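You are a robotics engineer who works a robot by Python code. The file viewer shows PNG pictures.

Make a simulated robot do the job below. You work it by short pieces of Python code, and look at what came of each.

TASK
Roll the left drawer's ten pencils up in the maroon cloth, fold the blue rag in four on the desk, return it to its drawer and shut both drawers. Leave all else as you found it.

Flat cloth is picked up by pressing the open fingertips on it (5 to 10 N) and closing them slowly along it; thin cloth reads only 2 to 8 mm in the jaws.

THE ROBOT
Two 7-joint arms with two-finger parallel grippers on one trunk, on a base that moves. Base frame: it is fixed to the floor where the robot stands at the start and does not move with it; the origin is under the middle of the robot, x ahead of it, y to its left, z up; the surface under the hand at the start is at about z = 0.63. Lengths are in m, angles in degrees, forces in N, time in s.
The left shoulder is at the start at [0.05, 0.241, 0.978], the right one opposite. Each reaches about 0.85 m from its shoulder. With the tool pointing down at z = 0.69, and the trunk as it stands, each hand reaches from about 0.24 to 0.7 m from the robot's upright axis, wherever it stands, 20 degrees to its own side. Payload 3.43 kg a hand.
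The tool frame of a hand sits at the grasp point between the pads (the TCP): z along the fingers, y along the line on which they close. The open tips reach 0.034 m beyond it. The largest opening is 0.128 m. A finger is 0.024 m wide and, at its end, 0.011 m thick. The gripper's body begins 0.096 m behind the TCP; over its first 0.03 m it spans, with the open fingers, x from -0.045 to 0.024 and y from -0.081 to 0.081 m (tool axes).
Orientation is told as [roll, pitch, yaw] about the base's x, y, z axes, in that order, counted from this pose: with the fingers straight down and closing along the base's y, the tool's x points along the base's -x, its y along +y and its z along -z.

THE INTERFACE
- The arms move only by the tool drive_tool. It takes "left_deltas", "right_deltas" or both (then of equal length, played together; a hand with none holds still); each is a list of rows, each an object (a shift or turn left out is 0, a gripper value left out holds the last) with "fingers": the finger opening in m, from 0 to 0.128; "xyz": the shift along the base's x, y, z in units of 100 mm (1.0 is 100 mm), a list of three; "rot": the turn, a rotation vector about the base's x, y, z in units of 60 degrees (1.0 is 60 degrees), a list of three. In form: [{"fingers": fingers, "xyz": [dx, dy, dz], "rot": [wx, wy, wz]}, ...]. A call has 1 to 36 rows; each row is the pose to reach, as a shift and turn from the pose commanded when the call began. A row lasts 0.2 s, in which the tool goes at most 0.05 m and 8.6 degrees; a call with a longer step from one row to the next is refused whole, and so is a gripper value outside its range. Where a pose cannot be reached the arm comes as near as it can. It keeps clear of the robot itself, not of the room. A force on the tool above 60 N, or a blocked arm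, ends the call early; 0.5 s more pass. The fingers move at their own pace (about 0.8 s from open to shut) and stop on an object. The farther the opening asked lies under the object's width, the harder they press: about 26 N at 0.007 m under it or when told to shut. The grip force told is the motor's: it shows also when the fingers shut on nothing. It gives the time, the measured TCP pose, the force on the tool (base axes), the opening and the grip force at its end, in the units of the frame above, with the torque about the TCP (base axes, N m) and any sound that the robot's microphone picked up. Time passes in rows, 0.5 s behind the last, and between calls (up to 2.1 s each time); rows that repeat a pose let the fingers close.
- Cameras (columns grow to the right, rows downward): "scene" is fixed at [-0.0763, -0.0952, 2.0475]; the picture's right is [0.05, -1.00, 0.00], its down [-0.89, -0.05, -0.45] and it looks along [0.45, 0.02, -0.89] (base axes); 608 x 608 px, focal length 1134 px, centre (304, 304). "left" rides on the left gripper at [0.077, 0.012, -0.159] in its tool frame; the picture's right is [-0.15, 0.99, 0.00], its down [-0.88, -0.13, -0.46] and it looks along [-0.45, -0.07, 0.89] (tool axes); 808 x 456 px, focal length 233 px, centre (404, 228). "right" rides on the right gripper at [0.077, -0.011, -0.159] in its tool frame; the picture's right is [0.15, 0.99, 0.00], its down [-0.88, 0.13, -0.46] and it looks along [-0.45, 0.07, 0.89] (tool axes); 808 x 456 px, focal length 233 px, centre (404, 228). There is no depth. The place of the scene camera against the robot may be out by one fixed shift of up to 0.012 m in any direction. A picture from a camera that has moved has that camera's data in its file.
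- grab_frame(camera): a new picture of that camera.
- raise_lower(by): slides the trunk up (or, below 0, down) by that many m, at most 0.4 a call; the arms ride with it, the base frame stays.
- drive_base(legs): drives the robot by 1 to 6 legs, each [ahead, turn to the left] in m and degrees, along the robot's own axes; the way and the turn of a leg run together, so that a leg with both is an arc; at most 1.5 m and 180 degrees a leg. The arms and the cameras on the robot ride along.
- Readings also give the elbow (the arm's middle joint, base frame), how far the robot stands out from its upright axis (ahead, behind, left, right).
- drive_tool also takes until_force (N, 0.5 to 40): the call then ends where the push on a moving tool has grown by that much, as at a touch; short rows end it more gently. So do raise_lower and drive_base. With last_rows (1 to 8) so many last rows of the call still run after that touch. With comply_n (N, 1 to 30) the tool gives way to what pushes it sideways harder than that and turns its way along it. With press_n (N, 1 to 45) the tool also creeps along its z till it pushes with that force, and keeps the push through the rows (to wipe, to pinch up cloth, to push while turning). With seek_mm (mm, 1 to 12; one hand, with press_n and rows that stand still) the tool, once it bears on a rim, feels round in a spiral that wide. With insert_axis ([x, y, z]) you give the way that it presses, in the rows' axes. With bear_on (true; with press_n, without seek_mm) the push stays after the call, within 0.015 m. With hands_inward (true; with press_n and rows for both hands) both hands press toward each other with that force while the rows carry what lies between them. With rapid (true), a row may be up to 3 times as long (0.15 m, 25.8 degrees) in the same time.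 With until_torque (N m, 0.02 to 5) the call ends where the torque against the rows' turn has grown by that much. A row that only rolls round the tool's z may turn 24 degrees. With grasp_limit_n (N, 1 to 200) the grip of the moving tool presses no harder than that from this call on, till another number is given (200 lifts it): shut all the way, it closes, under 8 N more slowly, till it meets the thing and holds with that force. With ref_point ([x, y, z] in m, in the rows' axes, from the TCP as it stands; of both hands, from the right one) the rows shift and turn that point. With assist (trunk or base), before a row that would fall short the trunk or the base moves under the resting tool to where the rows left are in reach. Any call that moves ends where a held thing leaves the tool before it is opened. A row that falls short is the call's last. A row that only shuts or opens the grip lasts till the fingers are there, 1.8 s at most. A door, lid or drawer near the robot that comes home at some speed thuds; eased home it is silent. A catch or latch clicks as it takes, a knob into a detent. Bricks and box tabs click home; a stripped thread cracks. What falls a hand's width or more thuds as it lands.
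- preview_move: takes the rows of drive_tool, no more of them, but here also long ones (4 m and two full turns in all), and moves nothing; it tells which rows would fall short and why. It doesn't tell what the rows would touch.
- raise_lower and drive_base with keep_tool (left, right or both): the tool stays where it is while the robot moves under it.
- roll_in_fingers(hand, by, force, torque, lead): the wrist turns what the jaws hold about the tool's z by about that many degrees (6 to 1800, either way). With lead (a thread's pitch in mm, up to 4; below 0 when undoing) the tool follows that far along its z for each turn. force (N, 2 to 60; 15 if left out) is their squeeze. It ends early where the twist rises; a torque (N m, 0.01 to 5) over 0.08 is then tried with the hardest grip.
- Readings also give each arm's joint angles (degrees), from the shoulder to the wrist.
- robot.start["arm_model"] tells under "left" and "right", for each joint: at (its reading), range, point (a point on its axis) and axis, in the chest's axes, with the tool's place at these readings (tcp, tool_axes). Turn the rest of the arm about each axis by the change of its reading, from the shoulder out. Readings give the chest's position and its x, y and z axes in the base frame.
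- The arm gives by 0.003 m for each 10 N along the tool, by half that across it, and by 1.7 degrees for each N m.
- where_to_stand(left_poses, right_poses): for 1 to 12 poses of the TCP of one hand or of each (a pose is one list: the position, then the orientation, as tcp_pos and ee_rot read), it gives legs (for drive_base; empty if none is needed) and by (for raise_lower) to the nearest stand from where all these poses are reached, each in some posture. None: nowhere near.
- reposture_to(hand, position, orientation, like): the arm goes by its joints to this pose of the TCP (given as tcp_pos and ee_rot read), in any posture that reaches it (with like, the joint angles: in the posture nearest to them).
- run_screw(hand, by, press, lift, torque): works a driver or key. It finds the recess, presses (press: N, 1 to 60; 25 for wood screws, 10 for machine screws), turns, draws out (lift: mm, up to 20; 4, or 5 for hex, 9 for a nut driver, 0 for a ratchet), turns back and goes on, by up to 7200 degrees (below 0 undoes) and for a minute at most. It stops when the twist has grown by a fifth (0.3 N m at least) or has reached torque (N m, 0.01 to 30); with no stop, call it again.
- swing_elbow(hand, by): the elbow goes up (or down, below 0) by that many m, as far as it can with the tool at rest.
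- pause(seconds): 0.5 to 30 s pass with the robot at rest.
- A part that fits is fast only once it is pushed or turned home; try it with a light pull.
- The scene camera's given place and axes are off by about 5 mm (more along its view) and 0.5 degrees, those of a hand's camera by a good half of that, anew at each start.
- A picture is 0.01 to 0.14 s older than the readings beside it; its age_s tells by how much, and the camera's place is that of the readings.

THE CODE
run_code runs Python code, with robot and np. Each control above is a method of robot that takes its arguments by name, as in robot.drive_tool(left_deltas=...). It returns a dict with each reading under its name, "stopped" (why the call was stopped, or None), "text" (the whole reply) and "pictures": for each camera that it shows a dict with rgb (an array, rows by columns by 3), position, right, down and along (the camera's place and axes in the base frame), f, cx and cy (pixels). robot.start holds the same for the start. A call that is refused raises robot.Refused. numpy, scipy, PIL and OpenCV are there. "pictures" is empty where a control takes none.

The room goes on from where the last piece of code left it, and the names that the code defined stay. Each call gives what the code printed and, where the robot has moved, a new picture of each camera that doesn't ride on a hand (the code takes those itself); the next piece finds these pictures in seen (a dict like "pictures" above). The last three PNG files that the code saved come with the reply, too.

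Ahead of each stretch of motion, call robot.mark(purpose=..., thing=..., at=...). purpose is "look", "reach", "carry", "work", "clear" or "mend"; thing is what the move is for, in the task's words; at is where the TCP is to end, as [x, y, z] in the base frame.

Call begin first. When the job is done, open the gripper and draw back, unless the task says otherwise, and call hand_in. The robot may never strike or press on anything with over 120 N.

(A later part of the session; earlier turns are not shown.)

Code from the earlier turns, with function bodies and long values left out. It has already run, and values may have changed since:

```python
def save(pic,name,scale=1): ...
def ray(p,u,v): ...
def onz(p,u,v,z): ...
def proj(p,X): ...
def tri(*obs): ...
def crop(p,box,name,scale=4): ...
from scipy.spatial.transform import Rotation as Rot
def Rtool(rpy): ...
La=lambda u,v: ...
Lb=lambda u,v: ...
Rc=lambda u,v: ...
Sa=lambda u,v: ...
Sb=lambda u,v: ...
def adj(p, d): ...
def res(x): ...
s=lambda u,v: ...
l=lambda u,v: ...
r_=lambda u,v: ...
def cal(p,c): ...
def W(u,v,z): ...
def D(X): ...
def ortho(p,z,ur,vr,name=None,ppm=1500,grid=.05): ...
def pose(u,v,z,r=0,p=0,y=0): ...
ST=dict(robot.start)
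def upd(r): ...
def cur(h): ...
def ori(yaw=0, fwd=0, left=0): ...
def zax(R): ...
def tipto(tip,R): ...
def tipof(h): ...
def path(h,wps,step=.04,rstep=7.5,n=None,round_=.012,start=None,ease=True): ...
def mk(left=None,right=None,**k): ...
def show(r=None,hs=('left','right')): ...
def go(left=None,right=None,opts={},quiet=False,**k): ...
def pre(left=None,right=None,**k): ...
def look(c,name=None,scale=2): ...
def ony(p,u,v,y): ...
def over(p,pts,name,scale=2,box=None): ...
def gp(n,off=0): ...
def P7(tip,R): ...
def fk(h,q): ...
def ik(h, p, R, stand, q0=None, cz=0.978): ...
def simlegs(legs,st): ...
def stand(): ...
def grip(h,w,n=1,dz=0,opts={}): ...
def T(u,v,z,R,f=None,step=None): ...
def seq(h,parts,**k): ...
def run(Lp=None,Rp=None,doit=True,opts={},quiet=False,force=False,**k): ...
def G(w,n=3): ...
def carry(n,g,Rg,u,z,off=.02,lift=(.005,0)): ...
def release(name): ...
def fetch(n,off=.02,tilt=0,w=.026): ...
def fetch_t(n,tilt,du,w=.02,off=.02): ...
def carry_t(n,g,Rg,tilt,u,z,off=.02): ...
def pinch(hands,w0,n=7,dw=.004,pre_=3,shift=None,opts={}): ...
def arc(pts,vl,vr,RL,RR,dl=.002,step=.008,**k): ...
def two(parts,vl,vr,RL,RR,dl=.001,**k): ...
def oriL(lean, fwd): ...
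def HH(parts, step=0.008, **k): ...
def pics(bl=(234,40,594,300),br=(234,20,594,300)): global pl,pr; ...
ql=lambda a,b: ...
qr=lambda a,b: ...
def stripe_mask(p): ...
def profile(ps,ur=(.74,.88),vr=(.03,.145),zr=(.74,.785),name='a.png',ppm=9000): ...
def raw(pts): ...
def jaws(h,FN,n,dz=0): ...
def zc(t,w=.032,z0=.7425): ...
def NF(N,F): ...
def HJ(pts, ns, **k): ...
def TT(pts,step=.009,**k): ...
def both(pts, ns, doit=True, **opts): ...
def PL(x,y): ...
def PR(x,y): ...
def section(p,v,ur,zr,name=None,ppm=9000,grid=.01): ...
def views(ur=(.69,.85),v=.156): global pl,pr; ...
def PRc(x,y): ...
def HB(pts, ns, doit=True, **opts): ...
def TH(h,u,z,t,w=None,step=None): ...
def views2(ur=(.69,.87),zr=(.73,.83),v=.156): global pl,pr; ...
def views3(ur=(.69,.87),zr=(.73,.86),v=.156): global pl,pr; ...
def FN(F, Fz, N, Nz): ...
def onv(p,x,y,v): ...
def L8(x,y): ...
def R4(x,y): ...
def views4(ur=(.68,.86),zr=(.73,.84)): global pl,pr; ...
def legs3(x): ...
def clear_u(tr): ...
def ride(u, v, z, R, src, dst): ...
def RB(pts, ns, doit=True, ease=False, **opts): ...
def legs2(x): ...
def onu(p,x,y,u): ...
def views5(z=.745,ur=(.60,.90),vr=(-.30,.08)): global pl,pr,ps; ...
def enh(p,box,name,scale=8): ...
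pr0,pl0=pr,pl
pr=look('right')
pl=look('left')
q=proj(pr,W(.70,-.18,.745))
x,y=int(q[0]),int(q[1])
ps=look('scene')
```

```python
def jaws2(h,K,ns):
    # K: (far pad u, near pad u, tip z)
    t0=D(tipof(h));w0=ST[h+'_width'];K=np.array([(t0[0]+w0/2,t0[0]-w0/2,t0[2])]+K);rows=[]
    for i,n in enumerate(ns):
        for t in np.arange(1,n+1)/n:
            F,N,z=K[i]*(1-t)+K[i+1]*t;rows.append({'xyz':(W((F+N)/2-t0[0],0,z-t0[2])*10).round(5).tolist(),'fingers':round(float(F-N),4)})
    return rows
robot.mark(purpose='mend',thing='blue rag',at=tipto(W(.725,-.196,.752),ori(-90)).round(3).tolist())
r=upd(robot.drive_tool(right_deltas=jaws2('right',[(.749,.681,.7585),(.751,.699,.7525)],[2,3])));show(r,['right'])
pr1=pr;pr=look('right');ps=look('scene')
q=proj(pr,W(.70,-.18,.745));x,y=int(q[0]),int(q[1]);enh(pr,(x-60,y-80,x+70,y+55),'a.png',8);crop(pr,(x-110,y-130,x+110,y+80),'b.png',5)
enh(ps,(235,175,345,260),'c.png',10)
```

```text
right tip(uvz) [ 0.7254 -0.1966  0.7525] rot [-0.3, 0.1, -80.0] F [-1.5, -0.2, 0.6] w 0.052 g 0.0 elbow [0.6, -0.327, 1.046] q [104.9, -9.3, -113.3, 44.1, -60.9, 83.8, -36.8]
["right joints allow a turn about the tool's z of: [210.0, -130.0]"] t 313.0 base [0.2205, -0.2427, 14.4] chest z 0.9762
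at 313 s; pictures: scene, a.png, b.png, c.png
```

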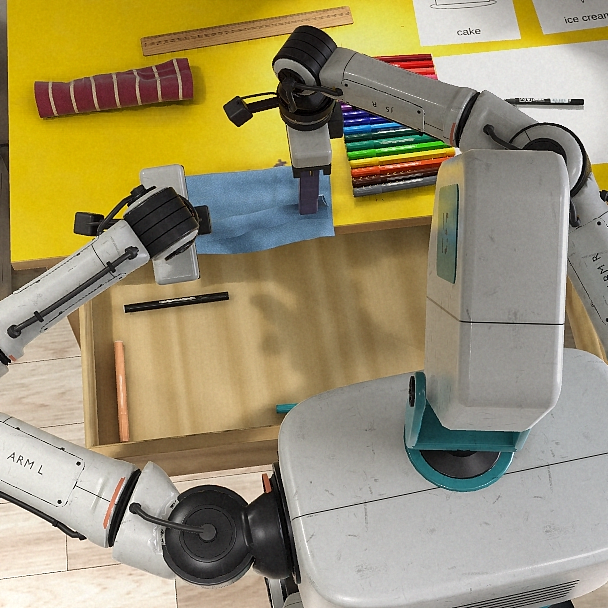

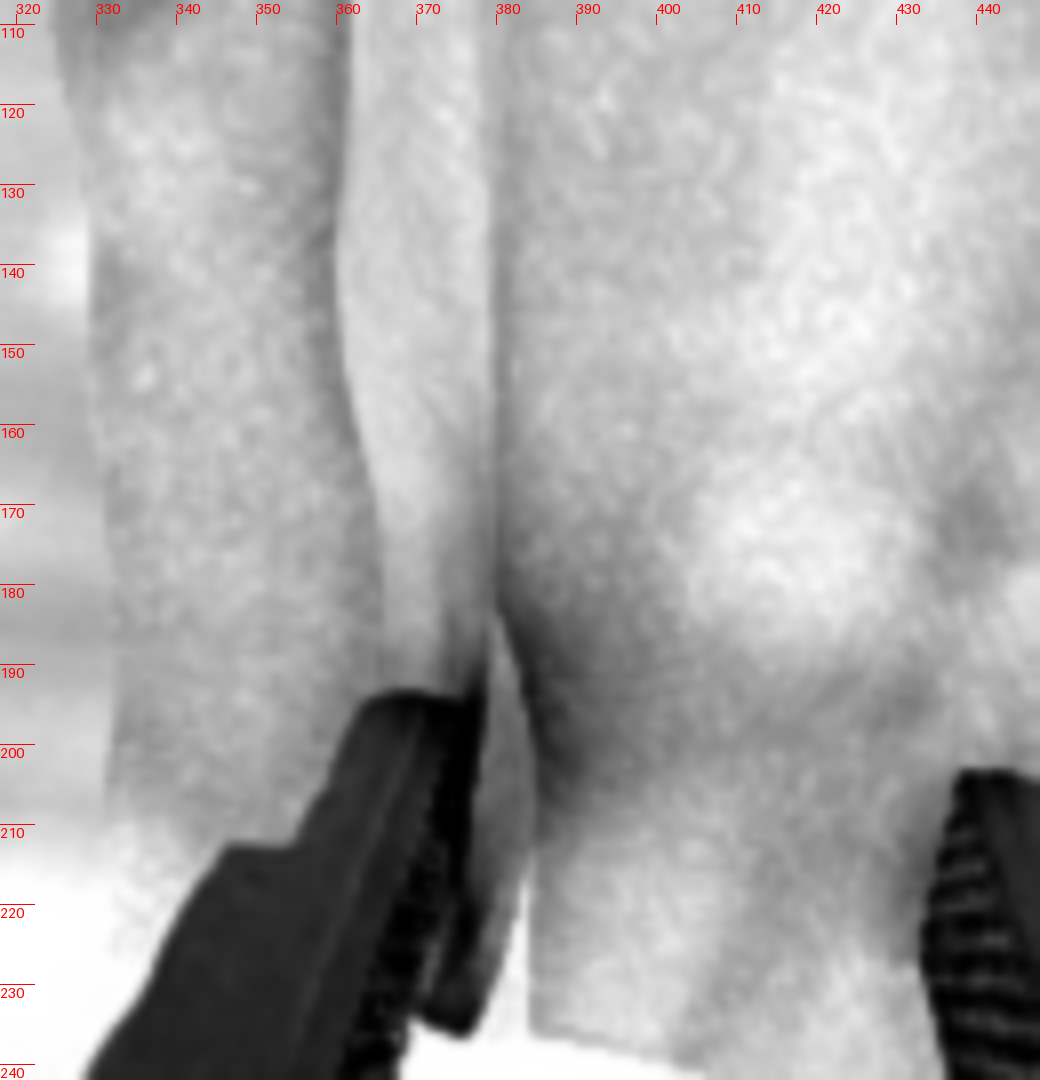

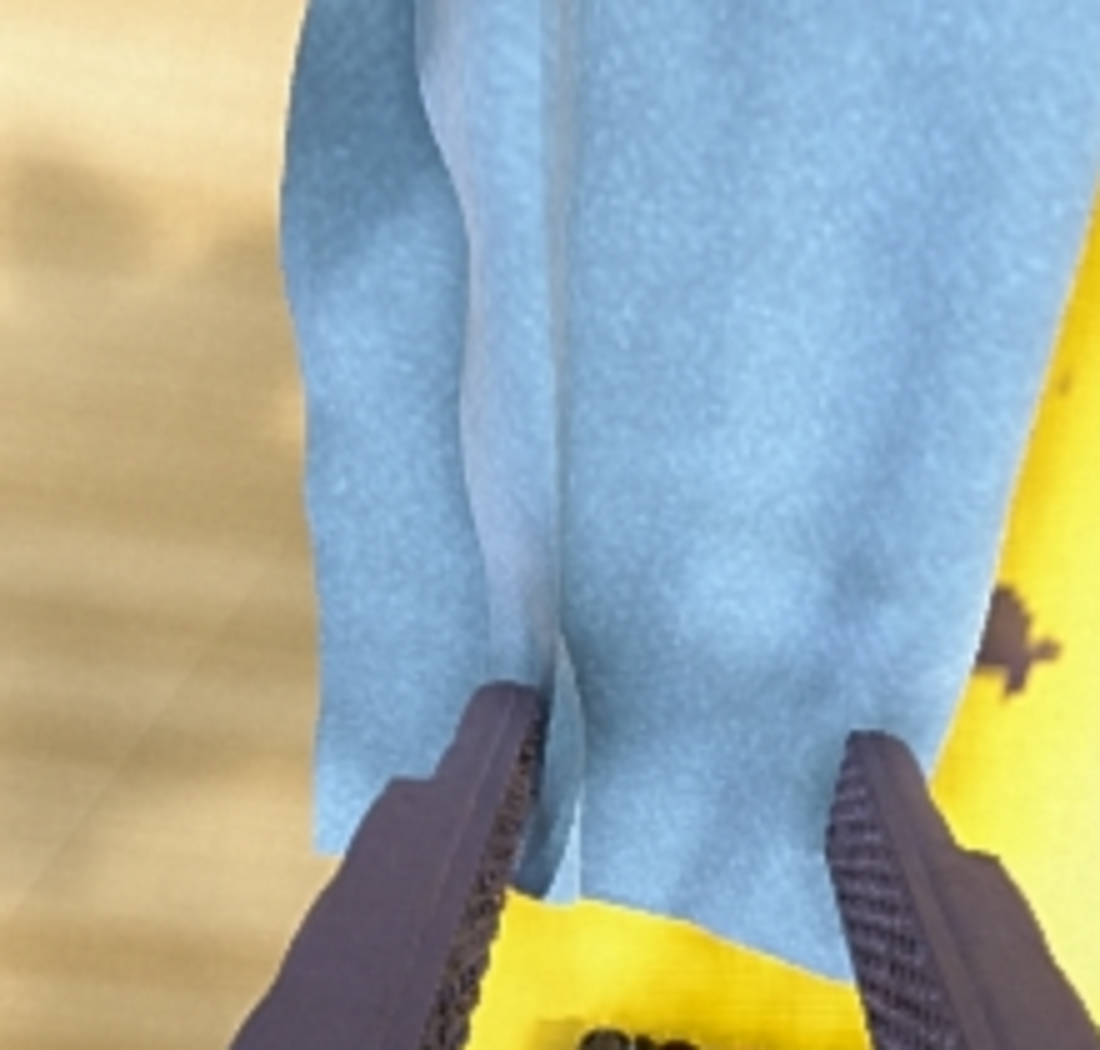

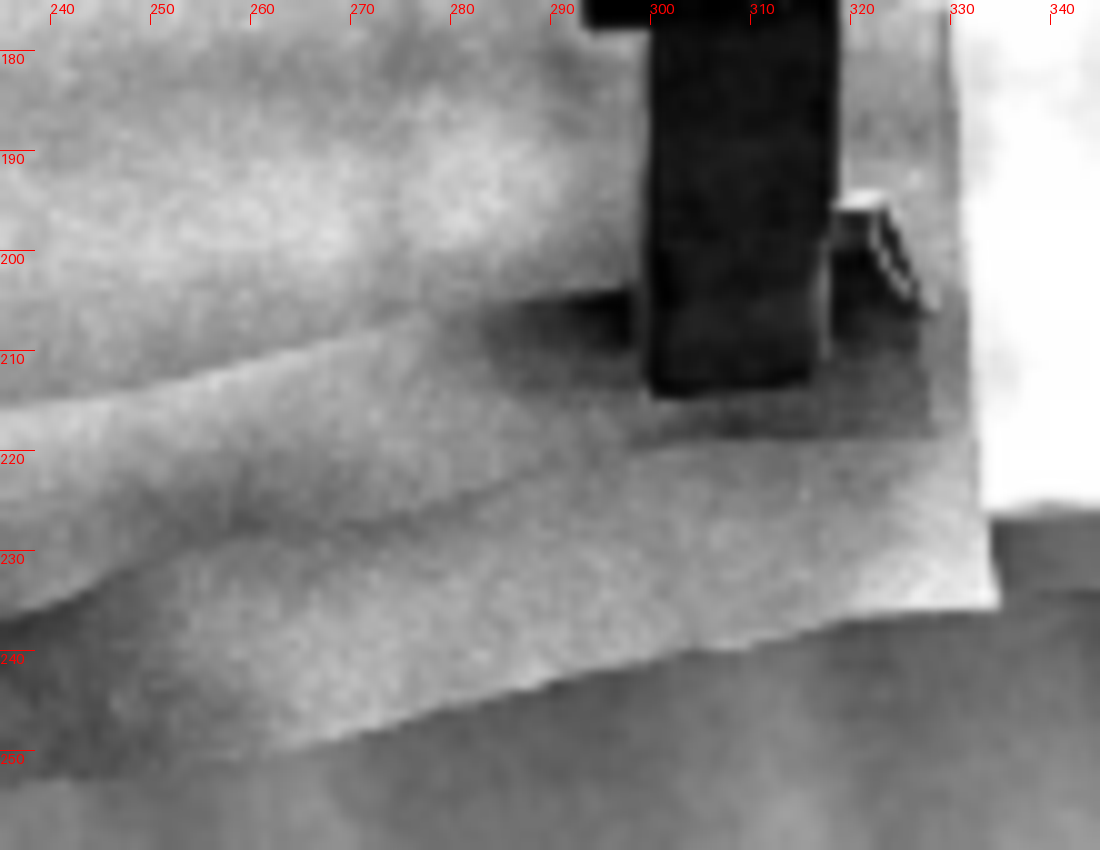

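```python
robot.mark(purpose='mend',thing='blue rag',at=tipto(W(.710,-.196,.744),ori(-90)).round(3).tolist())
rows=jaws2('right',[(.7514,.6994,.7475),(.7514,.6994,.7475),(.7514,.670,.7475)],[1,3,7])
r=upd(robot.drive_tool(right_deltas=rows,press_n=6));show(r,['right'])
pr=look('right');ps=look('scene')
q=proj(pr,W(.70,-.18,.745));x,y=int(q[0]),int(q[1]);enh(pr,(x-60,y-80,x+70,y+55),'a.png',8);crop(pr,(x-110,y-130,x+110,y+80),'b.png',5)
enh(ps,(235,175,345,260),'c.png',10)
```

```text
right tip(uvz) [ 0.7117 -0.1963  0.7414] rot [0.4, 0.3, -80.2] F [0.5, 0.1, 4.3] w 0.0812 g 0.0 elbow [0.605, -0.34, 1.051] q [105.6, -6.8, -113.6, 52.2, -62.0, 80.2, -32.0]
["right joints allow a turn about the tool's z of: [210.0, -140.0]"] t 315.7 base [0.2205, -0.2427, 14.4] chest z 0.9761
at 316 s; pictures: scene, a.png, b.png, c.png
```

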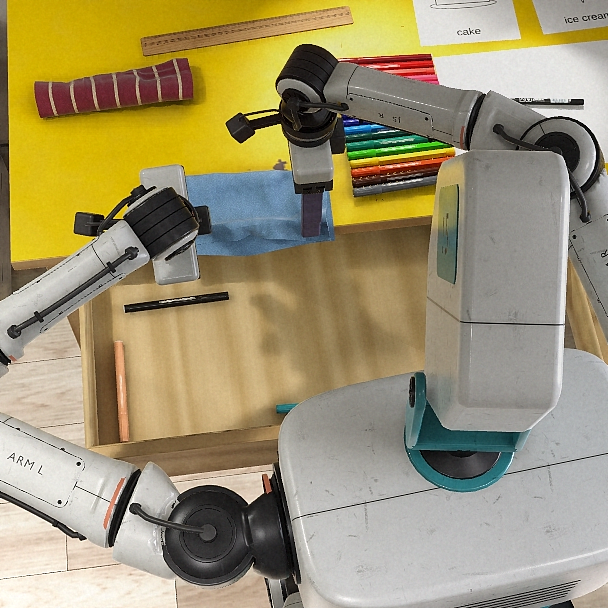

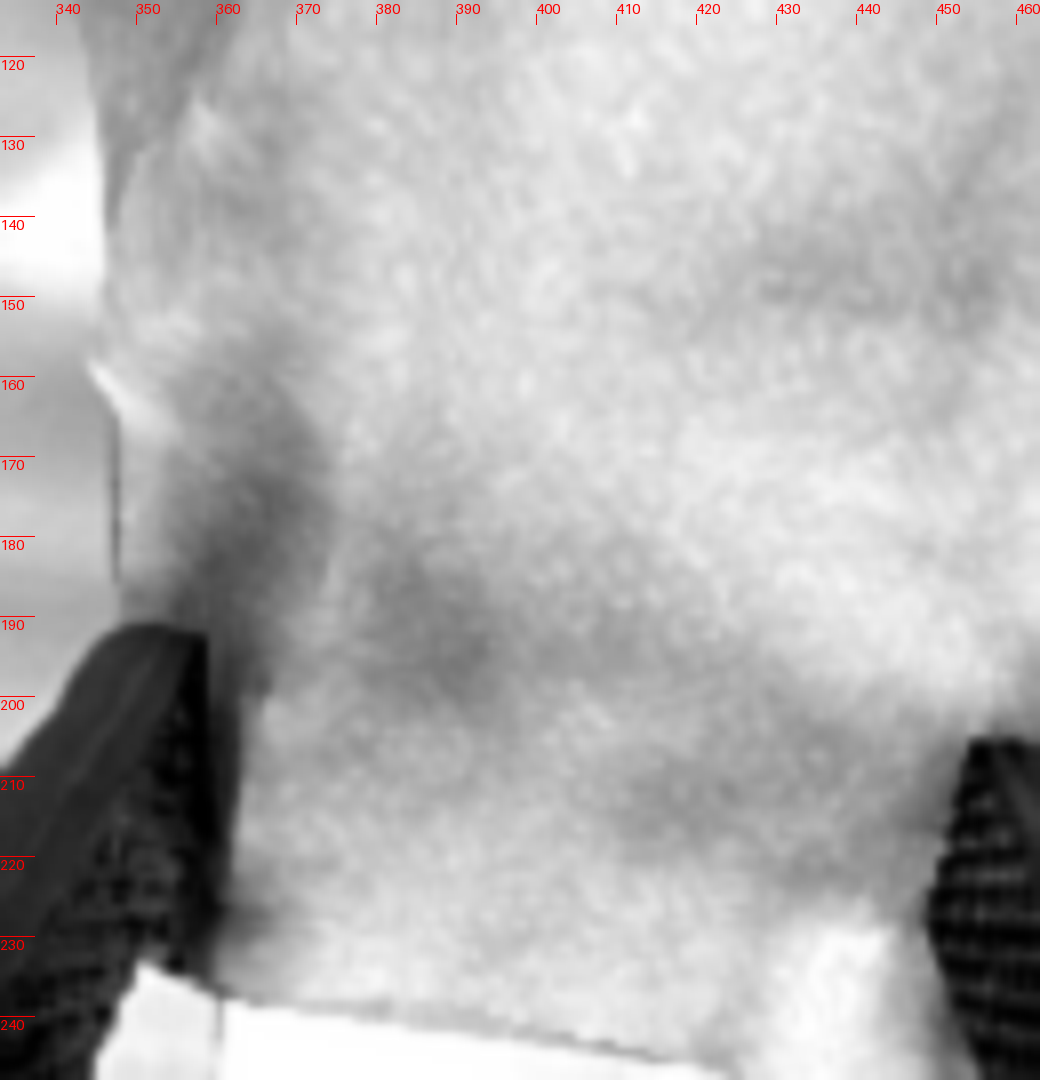

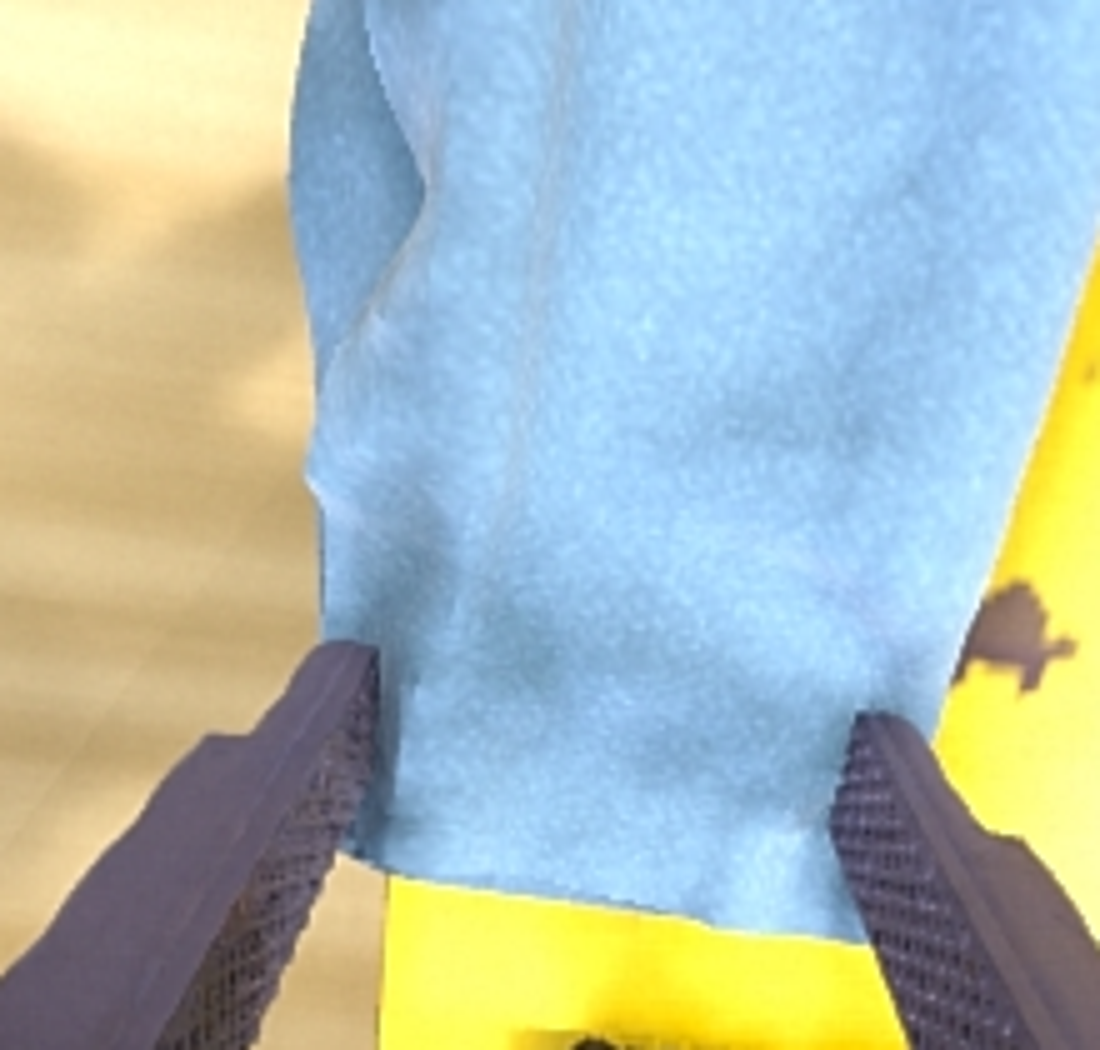

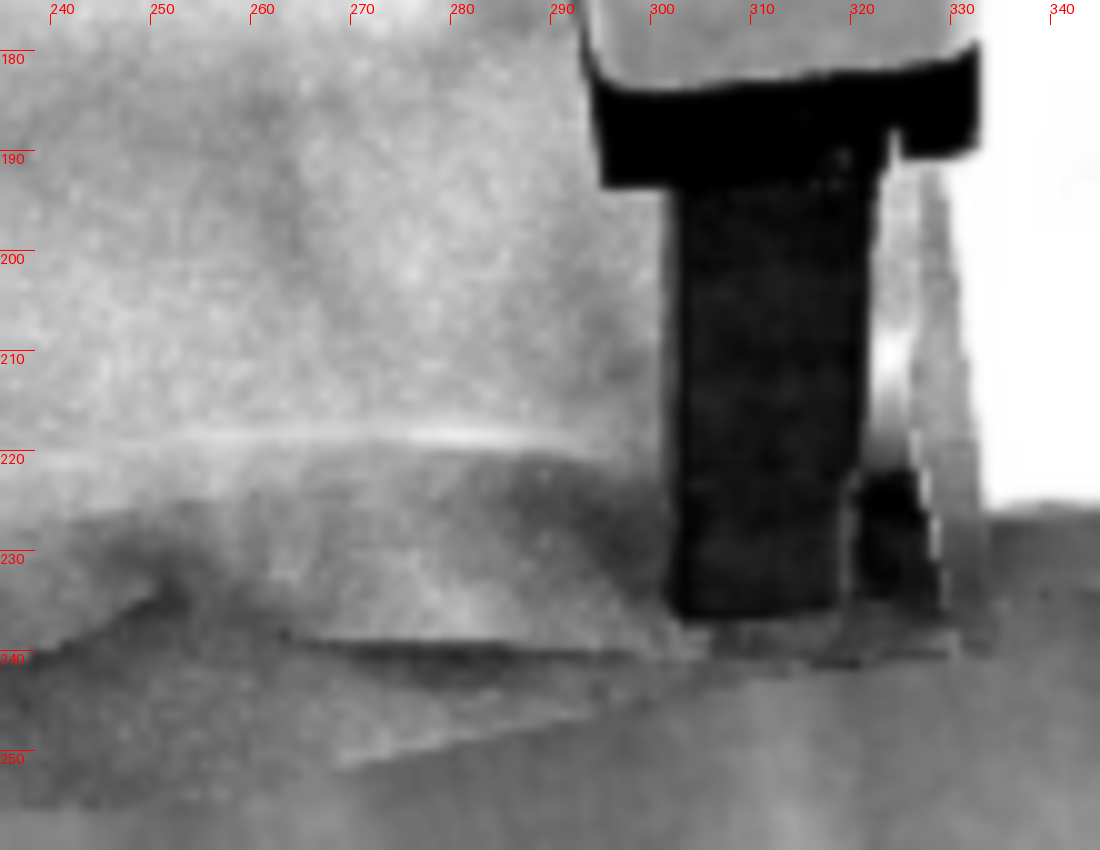

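```python
print([j['range'] for j in robot.start['arm_model']['right']['joints']] if 'joints' in robot.start['arm_model']['right'] else robot.start['arm_model']['right'])
print(stand())
```

```text
{'at': [116.62, 46.26, -98.04, 100.7, -69.89, 97.75, -125.49], 'range': [[-66.0, 170.0], [-23.0, 147.0], [-147.0, 147.0], [2.0, 144.0], [-164.0, 164.0], [-115.0, 115.0], [-172.0, 172.0]], 'point': [[0.05, -0.1767, 0.0], [0.05, -0.2411, 0.0], [0.1075, -0.3083, 0.0288], [0.2556, -0.4514, 0.0999], [0.3256, -0.3856, 0.1197], [0.443, -0.221, 0.1471], [0.443, -0.2211, 0.0921]], 'axis': [[0.0, -1.0, 0.0], [0.4481, 0.0, -0.894], [0.6181, -0.7225, 0.3098], [-0.3534, 0.0967, 0.9305], [0.5752, 0.8068, 0.1346], [-0.8142, 0.5805, 0.0], [-0.0002, -0.0002, -1.0]], 'slides': [False, False, False, False, False, False, False], 'tcp': [0.4429, -0.2211, -0.0889], 'tool_axes': [[-1.0, 0.0, 0.0002], [0.0, 1.0, -0.0002], [-0.0002, -0.0002, -1.0]]}
(np.float64(0.175), np.float64(-0.2773), 4.4)
at 316 s; pictures: none, as the robot has not moved
```

```python
def O(psi,t,side=-90): return Rot.from_euler('z',psi,degrees=True)*ori(side,t)
def tst(h,seq_,q0=None,st=None):
    q=q0
    for nm,(u,v,z),R in seq_:
        q,e,el=ik(h,tipto(W(u,v,z),R),R,st or stand(),q);print(nm,q,e,el)
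    return q
for y0,side in [(-180,-90),(0,-90),(0,90)]:
    print('---',y0,side)
    tst('right',[('mid',(.71,-.15,.80),ori((y0-90)/2)),('pinch',(.712,-.11,.743),ori(y0)),('up',(.73,-.13,.89),ori((y0+side)/2)),('up2',(.78,-.15,.88),ori(side)),('l1',(.73,-.16,.80),O(0,35,side)),('lay',(.69,-.16,.756),O(0,55,side)),('lay',(.67,-.16,.752),O(0,65,side)),('lay',(.67,-.16,.752),O(0,75,side)),
     ('lift',(.66,-.25,.90),O(0,20,side)),('c',(.60,-.6,.92),O(-45,0,side)),('d0',(.56,-1.06,.77),O(-90,10,side)),('d1',(.56,-.97,.646),O(-90,50,side))])
```

```text
--- -180 -90
mid [ 108.  -19. -114.   31.  -56.   90.    6.] 0.0 [ 0.51 -0.37  1.06]
pinch [ 94. -20. -90.  32. -87.  90.  57.] 18.1 [ 0.52 -0.37  1.  ]
up [110. -20. -90.  24. -76. 100.   5.] 32.8 [ 0.5  -0.37  1.07]
up2 [107. -20. -90.  17. -80.  98. -48.] 48.8 [ 0.5  -0.37  1.06]
l1 [ 107.   -3. -101.   82. -107.   80.    2.] 0.0 [ 0.54 -0.46  1.06]
lay [ 104.   -9. -113.   99. -131.   88.   32.] 0.0 [ 0.53 -0.42  1.04]
lay [ 102.  -16. -119.  102. -138.   97.   42.] 0.0 [ 0.52 -0.39  1.03]
lay [  98.  -20. -125.  101. -146.  104.   47.] 0.0 [ 0.52 -0.37  1.01]
lift [110.  13. -81.  92. -90. 100.  -7.] 0.0 [ 0.53 -0.54  1.08]
c [128.  64. -99. 100. -68. 112.  -2.] 0.0 [ 0.39 -0.77  1.07]
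d0 [ 117.   78. -115.   35.  -96.   89.  -40.] 0.0 [ 0.34 -0.81  1.01]
d1 [  99.   86. -129.   97. -141.   82.   33.] 0.0 [ 0.31 -0.82  0.97]
--- 0 -90
mid [ 106.  -19. -107.   31.  -63.   92.  -83.] 0.0 [ 0.51 -0.38  1.05]
pinch [  94.  -20.  -90.   32.  -87.   90. -123.] 18.1 [ 0.52 -0.37  1.  ]
up [110. -20. -90.  24. -76. 100. -85.] 32.9 [ 0.5  -0.37  1.07]
up2 [107. -20. -90.  17. -80.  98. -48.] 48.8 [ 0.5  -0.37  1.06]
l1 [ 107.   -3. -101.   82. -107.   80.    2.] 0.0 [ 0.54 -0.46  1.06]
lay [ 104.   -9. -113.   99. -131.   88.   32.] 0.0 [ 0.53 -0.42  1.04]
lay [ 102.  -16. -119.  102. -138.   97.   42.] 0.0 [ 0.52 -0.39  1.03]
lay [  98.  -20. -125.  101. -146.  104.   47.] 0.0 [ 0.52 -0.37  1.01]
lift [110.  13. -81.  92. -90. 100.  -7.] 0.0 [ 0.53 -0.54  1.08]
c [128.  64. -99. 100. -68. 112.  -2.] 0.0 [ 0.39 -0.77  1.07]
d0 [ 117.   78. -115.   35.  -96.   89.  -40.] 0.0 [ 0.34 -0.81  1.01]
d1 [  99.   86. -129.   97. -141.   82.   33.] 0.0 [ 0.31 -0.82  0.97]
--- 0 90
mid [ 106.  -19. -107.   31.  -63.   92.  -83.] 0.0 [ 0.51 -0.38  1.05]
pinch [  94.  -20.  -90.   32.  -87.   90. -123.] 18.1 [ 0.52 -0.37  1.  ]
up [ 106.  -19.  -77.   29.  -90.  103. -169.] 38.2 [ 0.51 -0.37  1.06]
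up2 [ 107.    1.  -88.   76.  -90.   88. -169.] 181.7 [ 0.54 -0.48  1.07]
l1 [ 125.   -9. -122.   86.  -90.   61. -169.] 16.0 [ 0.49 -0.43  1.14]
lay [ 121.  -19. -126.   99. -116.   71. -137.] 0.0 [ 0.49 -0.38  1.12]
lay [ 110.  -20. -124.  102. -131.   90. -132.] 0.0 [ 0.51 -0.37  1.06]
lay [  98.  -20. -125.  101. -146.  104. -133.] 0.0 [ 0.52 -0.37  1.01]
lift [ 114.   13.  -86.  103.  -90.   96. -169.] 59.9 [ 0.53 -0.54  1.1 ]
c [ 122.   64.  -91.  107.  -69.  112. -169.] 42.8 [ 0.39 -0.77  1.06]
d0 [   3.  115.  -32.   86.  -90.   59. -169.] 129.1 [ 0.28 -0.8   1.1 ]
d1 [ -46.  111.    0.   97. -129.   70. -134.] 0.0 [ 0.36 -0.8   1.04]
at 316 s; pictures: none, as the robot has not moved
```

```python
for f in (5,8,11):
    tst('right',[('hov%d'%f,(.710,-.11,.772),ori(-182,f)),('pinch',(.712,-.11,.741),ori(-182,f))])
tst('right',[('pinch',(.712,-.11,.741),ori(-182,8)),('up',(.712,-.112,.80),ori(-182,10)),('up',(.715,-.12,.87),ori(-182,14)),('up',(.76,-.15,.885),ori(-135,18)),('up2',(.80,-.165,.87),O(0,22)),('l1',(.77,-.165,.82),O(0,35)),('l1',(.73,-.165,.78),O(0,48)),('lay',(.70,-.165,.758),O(0,55))])
```

```text
hov5 [ 98. -20. -90.  36. -88.  91.  62.] 7.9 [ 0.51 -0.37  1.02]
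pinch [ 94. -20. -90.  36. -91.  89.  62.] 7.3 [ 0.52 -0.37  1.  ]
hov8 [ 98. -20. -90.  38. -91.  90.  64.] 1.9 [ 0.51 -0.37  1.02]
pinch [ 94. -20. -90.  38. -94.  88.  64.] 1.3 [ 0.52 -0.37  1.  ]
hov11 [ 103.  -19. -101.   43.  -81.   84.   68.] 0.0 [ 0.51 -0.37  1.04]
pinch [ 100.  -19. -103.   44.  -82.   81.   68.] 0.0 [ 0.52 -0.37  1.02]
pinch [ 94. -20. -90.  38. -94.  88.  64.] 1.3 [ 0.52 -0.37  1.  ]
up [100. -20. -87.  38. -92.  92.  65.] 0.0 [ 0.51 -0.37  1.03]
up [107. -18. -85.  40. -92.  96.  65.] 0.0 [ 0.51 -0.38  1.07]
up [108. -15. -86.  39. -93.  94.  13.] 0.0 [ 0.51 -0.39  1.07]
up2 [106. -14. -89.  37. -96.  88. -35.] 0.0 [ 0.52 -0.4   1.06]
l1 [ 103.   -3.  -95.   73. -111.   83.   -8.] 0.0 [ 0.54 -0.46  1.04]
l1 [ 100.   -2. -103.   92. -128.   86.   14.] 0.0 [ 0.55 -0.46  1.03]
lay [  97.   -5. -108.   99. -137.   92.   26.] 0.0 [ 0.54 -0.44  1.01]
at 316 s; pictures: none, as the robot has not moved
```

```python
Rp=ori(-182,7)
Lparts=[[T(.645,.03,.84,oriL(-3,30)),T(.62,.13,.86,oriL(-3,30))]]
Rparts=[[T(.7117,-.1963,.757,oriL(0,0),None,.01),T(.712,-.165,.785,ori(-125,4),.05),T(.714,-.11,.772,Rp,.044)]]
run(Lparts,Rparts,doit=False)
```

```text
PREVIEW {'left': 7, 'right': 16} right hand would fall short: row 13, 14, 15, 16 (row 13: the arm would meet the robot's body; short by 0.004 m and 4.0 degrees; no clear posture reaches the last pose from here; it does with the base 0.1 m ahead and 0.0 to the left; it does with the tool turned by [15.0, 2.0, 2.0] degrees about the base axes; with assist the robot looks for a place from which the rows are in reach)
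at 316 s; pictures: scene
```

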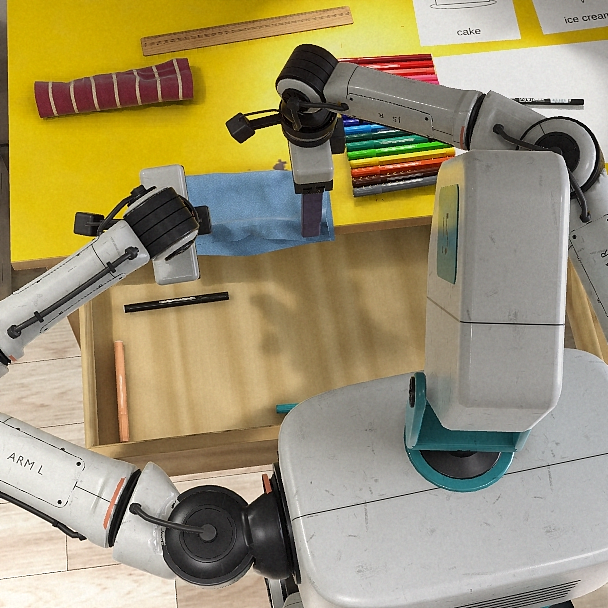

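```python
for f in (12,16,20,25):
    Rp=ori(-182,f)
    print(f);run(None,[[T(.7117,-.1963,.757,oriL(0,0),None,.01),T(.712,-.165,.785,ori(-125,f*.7),.05),T(.714,-.11,.772,Rp,.044),T(.718,-.11,.743,Rp,.044)]],doit=False)
for y0 in (-2,-182):
    print('left',y0)
    tst('left',[('mid',(.69,-.07,.80),ori((y0-90)/2,15)),('pinch',(.712,-.11,.742),ori(y0)),('up',(.715,-.11,.87),ori(y0)),('up',(.76,-.13,.885),ori((y0-90)/2,8)),('up2',(.80,-.15,.87),O(0,15)),('l1',(.77,-.15,.82),O(0,35)),('l1',(.73,-.15,.78),O(0,48)),('lay',(.70,-.15,.758),O(0,55)),('lay',(.70,-.11,.758),O(0,55))])
```

```text
12
PREVIEW {'right': 17} right hand would fall short: row 16, 17 (row 16: the arm would meet the robot's body; short by 0.013 m and 2.0 degrees; no clear posture reaches the last pose from here; it does with the base 0.1 m ahead and 0.0 to the left; it does with the tool turned by [15.0, 2.0, 3.0] degrees about the base axes; with assist the robot looks for a place from which the rows are in reach)
16
PREVIEW {'right': 17} every row is in reach
20
PREVIEW {'right': 17} every row is in reach
25
PREVIEW {'right': 18} every row is in reach
left -2
mid [ 99.  39. -87. 100.  86. -89.  10.] 0.0 [0.44 0.17 1.02]
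pinch [ 93.  23. -89.  74.  92. -93.  44.] 0.0 [0.49 0.09 1.  ]
up [ 102.   18.  -79.   64.   94. -108.   41.] 0.0 [0.49 0.07 1.04]
up [ 104.   14.  -80.   58.   89. -102.   -6.] 0.0 [0.5  0.04 1.06]
up2 [103.  11. -82.  56.  85. -94. -50.] 0.0 [0.5  0.03 1.05]
l1 [ 94.  28. -84.  98.  63. -83. -24.] 0.0 [0.48 0.11 1.  ]
l1 [ 86.  34. -89. 119.  39. -83.  -6.] 0.0 [0.46 0.14 0.96]
lay [ 81.  35. -95. 128.  23. -87.   2.] 0.0 [0.45 0.15 0.93]
lay [ 81.  44. -95. 131.  23. -82.  -0.] 0.0 [0.42 0.18 0.94]
left -182
mid [100.  40. -88. 100.  87. -88. -80.] 0.0 [0.44 0.17 1.02]
pinch [  95.   23.  -91.   74.   94.  -92. -136.] 0.0 [0.49 0.09 1.  ]
up [ 105.   19.  -84.   64.   98. -106. -140.] 0.0 [0.49 0.07 1.06]
up [ 107.   14.  -85.   58.   94. -100.  -96.] 0.0 [0.49 0.05 1.07]
up2 [105.  11. -86.  56.  89. -92. -50.] 0.0 [0.5  0.03 1.06]
l1 [ 98.  28. -88.  98.  65. -80. -22.] 0.0 [0.48 0.12 1.02]
l1 [ 90.  34. -94. 119.  40. -81.  -4.] 0.0 [0.46 0.14 0.98]
lay [ 85.  35. -99. 128.  24. -86.   5.] 0.0 [0.46 0.15 0.95]
lay [  85.   43. -100.  131.   23.  -81.    3.] 0.0 [0.43 0.18 0.96]
at 316 s; pictures: scene
```

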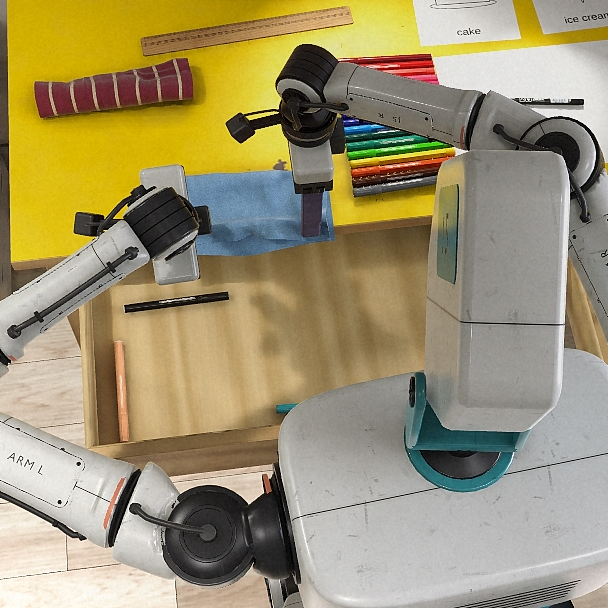

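```python
Rp=ori(-182,0)
Lparts=[G(.044,3),[T(.688,-.07,.805,ori(-136,15)),T(.712,-.11,.772,Rp,.044)]]
Rparts=[[T(.7117,-.1963,.757,oriL(0,0),None,.012),T(.70,-.25,.795,oriL(0,10)),T(.66,-.37,.83,oriL(0,35),.06)]]
robot.mark(purpose='reach',thing='blue rag',at=tipto(W(.712,-.11,.772),Rp).round(3).tolist())
r=run(Lparts,Rparts)
if r: views5(.744,(.60,.90),(-.30,.08))
```

```text
left tip(uvz) [ 0.7127 -0.1103  0.772 ] rot [-0.2, 0.4, -172.1] F [-1.0, 1.6, 2.8] w 0.0438 g 0.0 elbow [0.466, 0.173, 1.017] q [98.0, 23.3, -90.7, 73.5, 96.0, -94.2, -136.2]
right tip(uvz) [ 0.6587 -0.3702  0.8272] rot [34.3, -0.2, -80.3] F [-1.9, -0.1, 0.9] w 0.06 g 0.0 elbow [0.5531, -0.547, 1.179] q [138.5, 28.3, -124.6, 126.6, -96.0, 63.2, 9.8]
["left joints allow a turn about the tool's z of: [30.0, -310.0]", "right joints allow a turn about the tool's z of: [160.0, -180.0]"] t 319.8 base [0.2205, -0.2427, 14.4] chest z 0.9764
at 320 s; pictures: scene, os.png, ol.png, or.png
```

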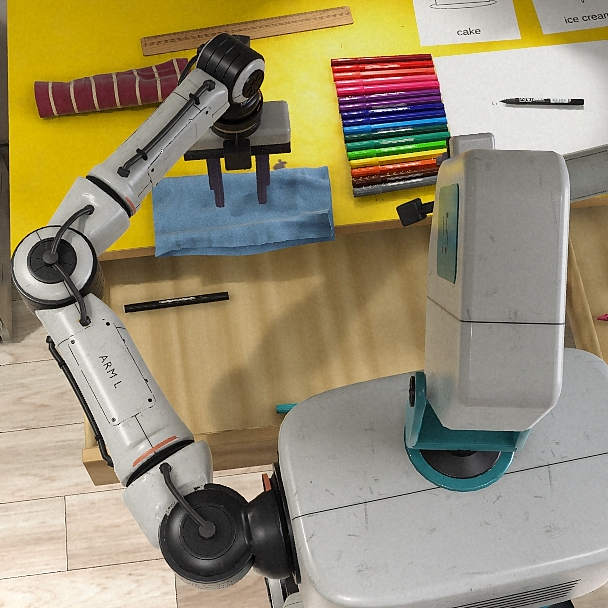

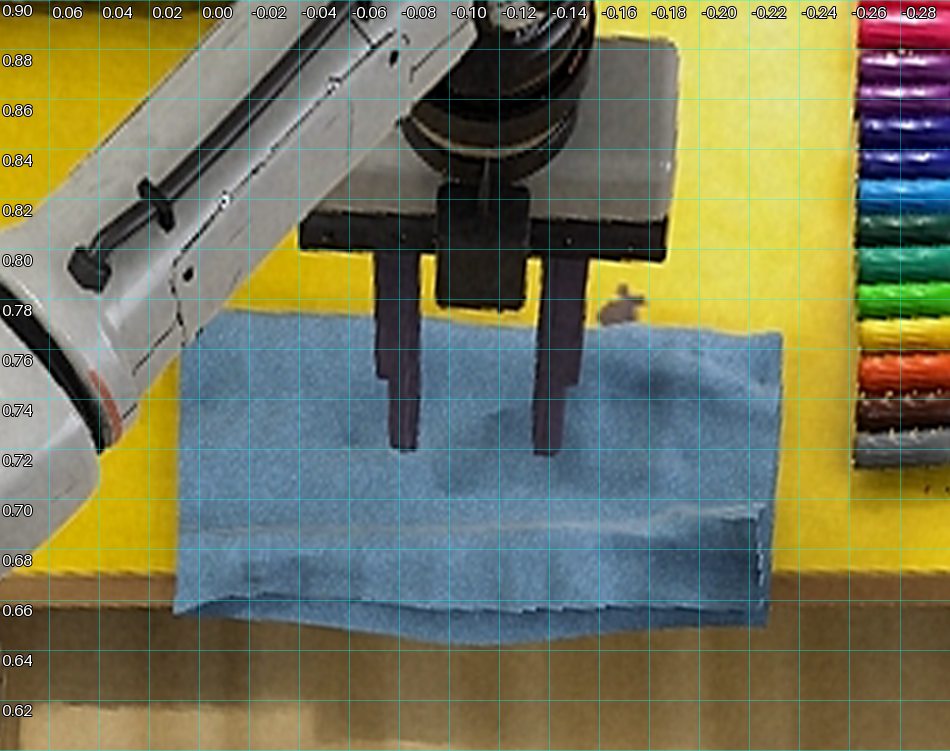

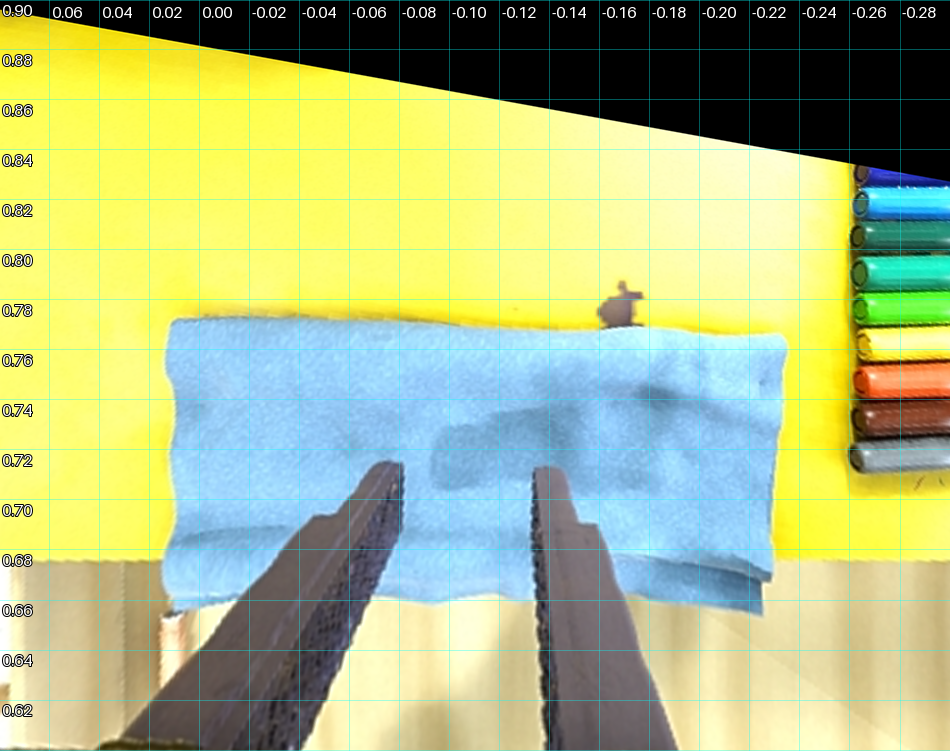

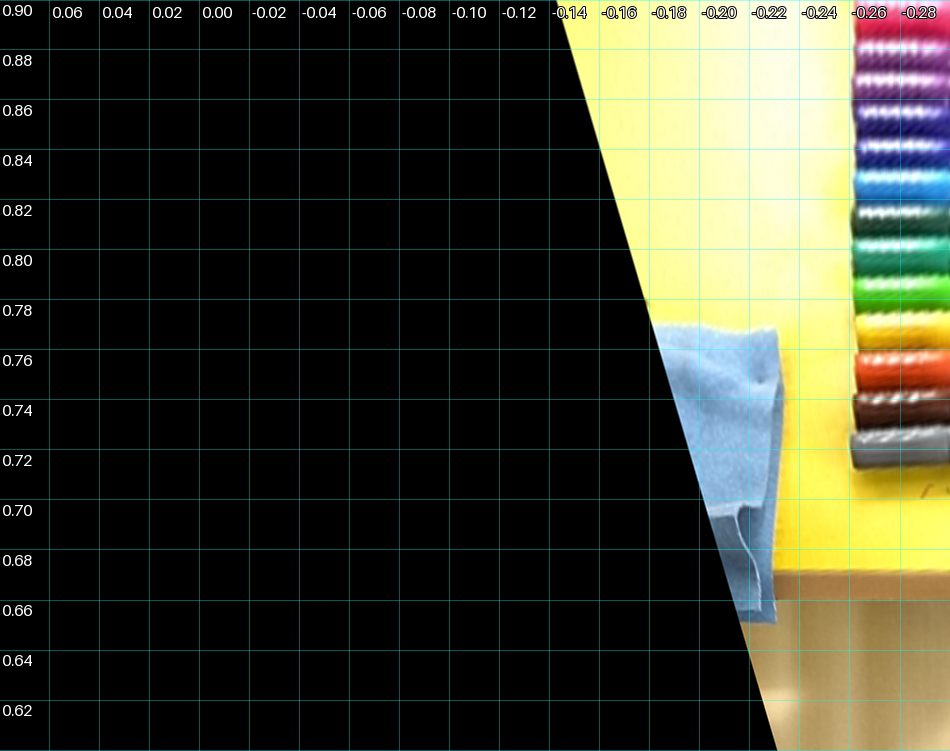

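```python
robot.mark(purpose='reach',thing='blue rag',at=tipto(W(.712,-.1105,.742),ori(-182.4)).round(3).tolist())
r=run([[T(.712,-.1105,.7455,ori(-182.4),None,.014)]],None)
if r and not r.get('stopped'):
    pinch(['left'],.044,opts={'grasp_limit_n':40})
    pl=look('left');ps=look('scene')
    ortho(ps,.744,(.60,.90),(-.30,.08),'os.png',ppm=2500,grid=.02);crop(pl,(250,100,560,300),'a.png',4)
```

```text
left tip(uvz) [ 0.7116 -0.1104  0.7452] rot [0.3, -0.2, -172.5] F [1.3, -0.7, 2.6] w 0.0438 g 0.1 elbow [0.466, 0.175, 1.002] q [95.1, 23.7, -91.1, 73.9, 94.6, -92.2, -136.7]
["left joints allow a turn about the tool's z of: [30.0, -310.0]"] t 321.1 base [0.2205, -0.2427, 14.4] chest z 0.9764
left tip(uvz) [ 0.7123 -0.1116  0.7432] rot [0.2, 0.2, -172.3] F [1.3, -1.5, 6.3] w 0.0052 g 9.0 elbow [0.466, 0.176, 1.0] q [94.8, 23.7, -91.0, 74.2, 94.1, -91.8, -136.2]
["left joints allow a turn about the tool's z of: [30.0, -310.0]"] t 324.6 base [0.2205, -0.2427, 14.4] chest z 0.9764
at 325 s; pictures: scene, os.png, a.png
```

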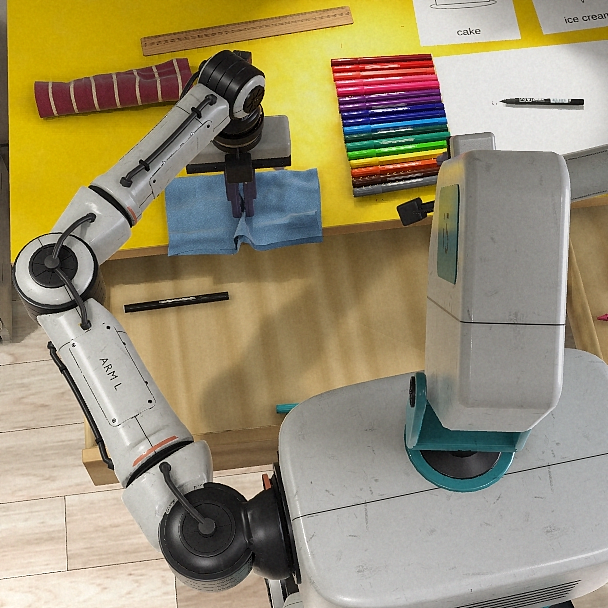

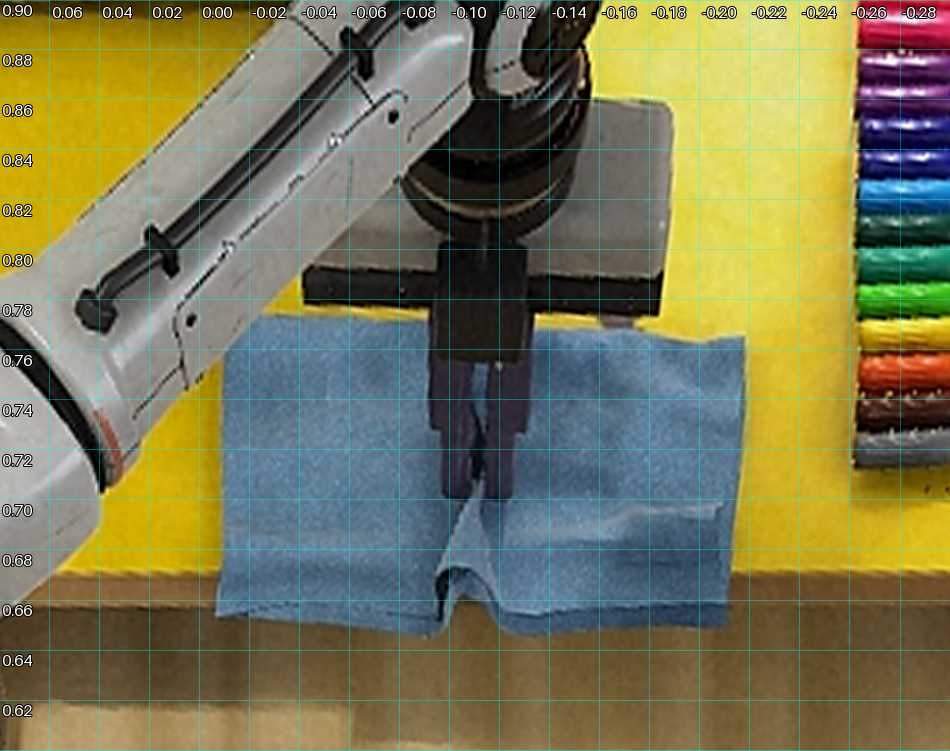

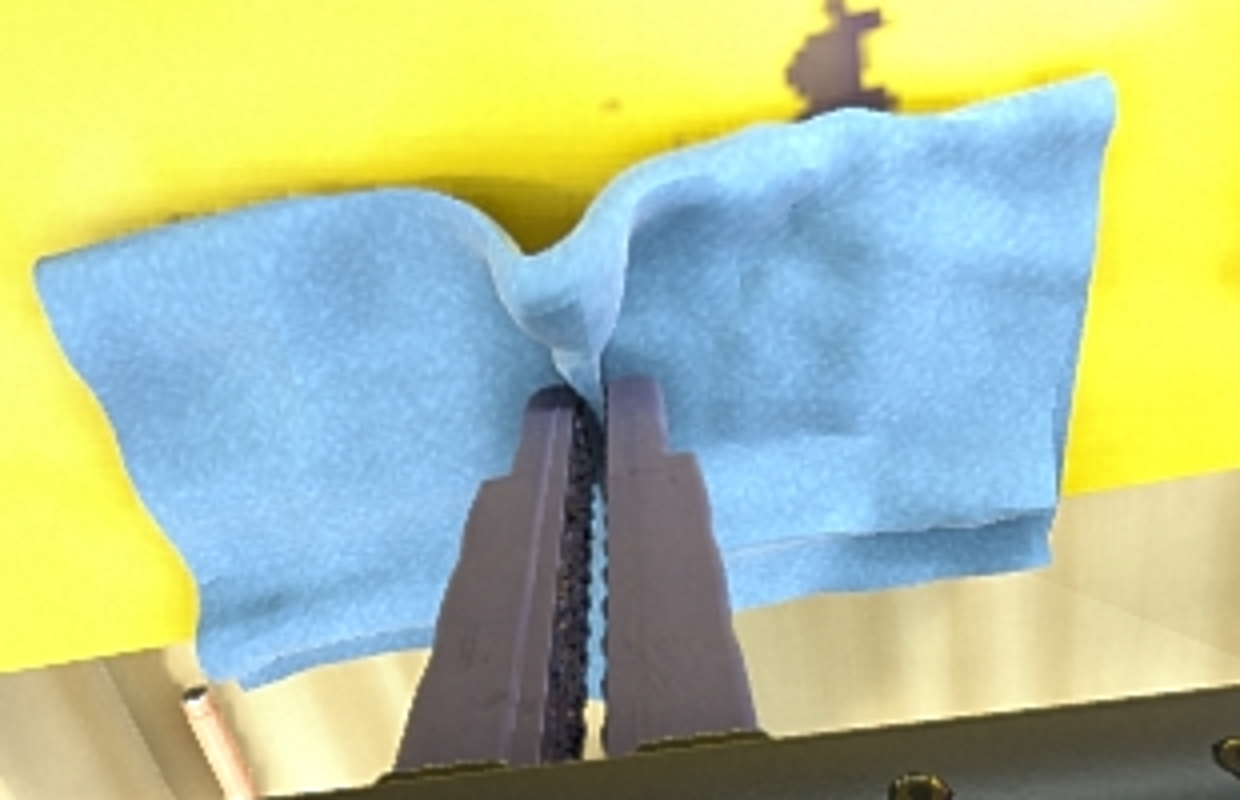

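```python
for v in (-.14,-.16,-.175):
  for t in (50,60):
    print(v,t);run(None,[[T(.66,v-.03,.77,O(0,t),.06),T(.686,v,.723,O(0,t)),T(.652,v,.723,O(0,t)),T(.672,v,.745,O(0,t)),T(.69,v-.02,.86,O(0,25))]],doit=False)
```

```text
-0.14 50
PREVIEW {'right': 14} right hand would fall short: row 13, 14 (row 13: the arm would meet the other arm; short by 0.005 m and 1.0 degrees; the last pose is in reach with the trunk moved by 0.05 m; with assist the robot looks for a place from which the rows are in reach)
-0.14 60
PREVIEW {'right': 16} right hand would fall short: row 15, 16 (row 15: the arm would meet the other arm; short by 0.005 m and 1.0 degrees; the last pose is in reach with the trunk moved by 0.05 m; with assist the robot looks for a place from which the rows are in reach)
-0.16 50
PREVIEW {'right': 14} every row is in reach
-0.16 60
PREVIEW {'right': 15} every row is in reach
-0.175 50
PREVIEW {'right': 13} every row is in reach
-0.175 60
PREVIEW {'right': 15} every row is in reach
at 325 s; pictures: scene
```

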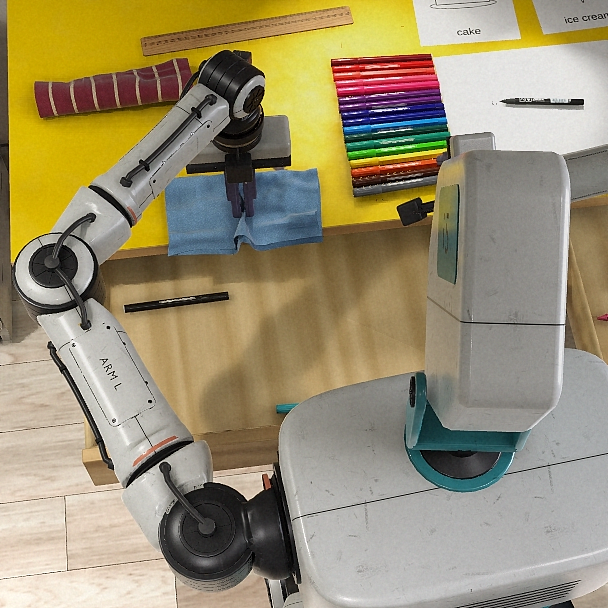

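```python
robot.mark(purpose='work',thing='blue rag',at=tipto(W(.825,-.15,.868),O(0,22)).round(3).tolist())
r=run([[T(.7123,-.1116,.76,ori(-182.4),0,.012),T(.7123,-.1116,.862,ori(-182.4),0,.025),T(.77,-.13,.876,ori(-136,10),0),T(.825,-.15,.868,O(0,22),0)]],None,opts={'grasp_limit_n':40})
pl=look('left');ps=look('scene');pr=look('right')
crop(pl,(250,60,560,300),'a.png',4);save(pr,'b.png',2);q=proj(ps,W(.82,-.15,.80));x,y=int(q[0]),int(q[1]);crop(ps,(x-80,y-70,x+80,y+70),'c.png',6)
```

```text
left tip(uvz) [ 0.8251 -0.1493  0.8641] rot [22.0, -0.5, -80.2] F [-1.4, 1.5, 0.4] w 0.0032 g 25.8 elbow [0.482, 0.127, 1.058] q [105.6, 14.0, -90.5, 61.0, 87.1, -83.7, -47.1]
["left joints allow a turn about the tool's z of: [120.0, -220.0]"] t 329.3 base [0.2205, -0.2427, 14.4] chest z 0.976
at 330 s; pictures: scene, a.png, b.png, c.png
```

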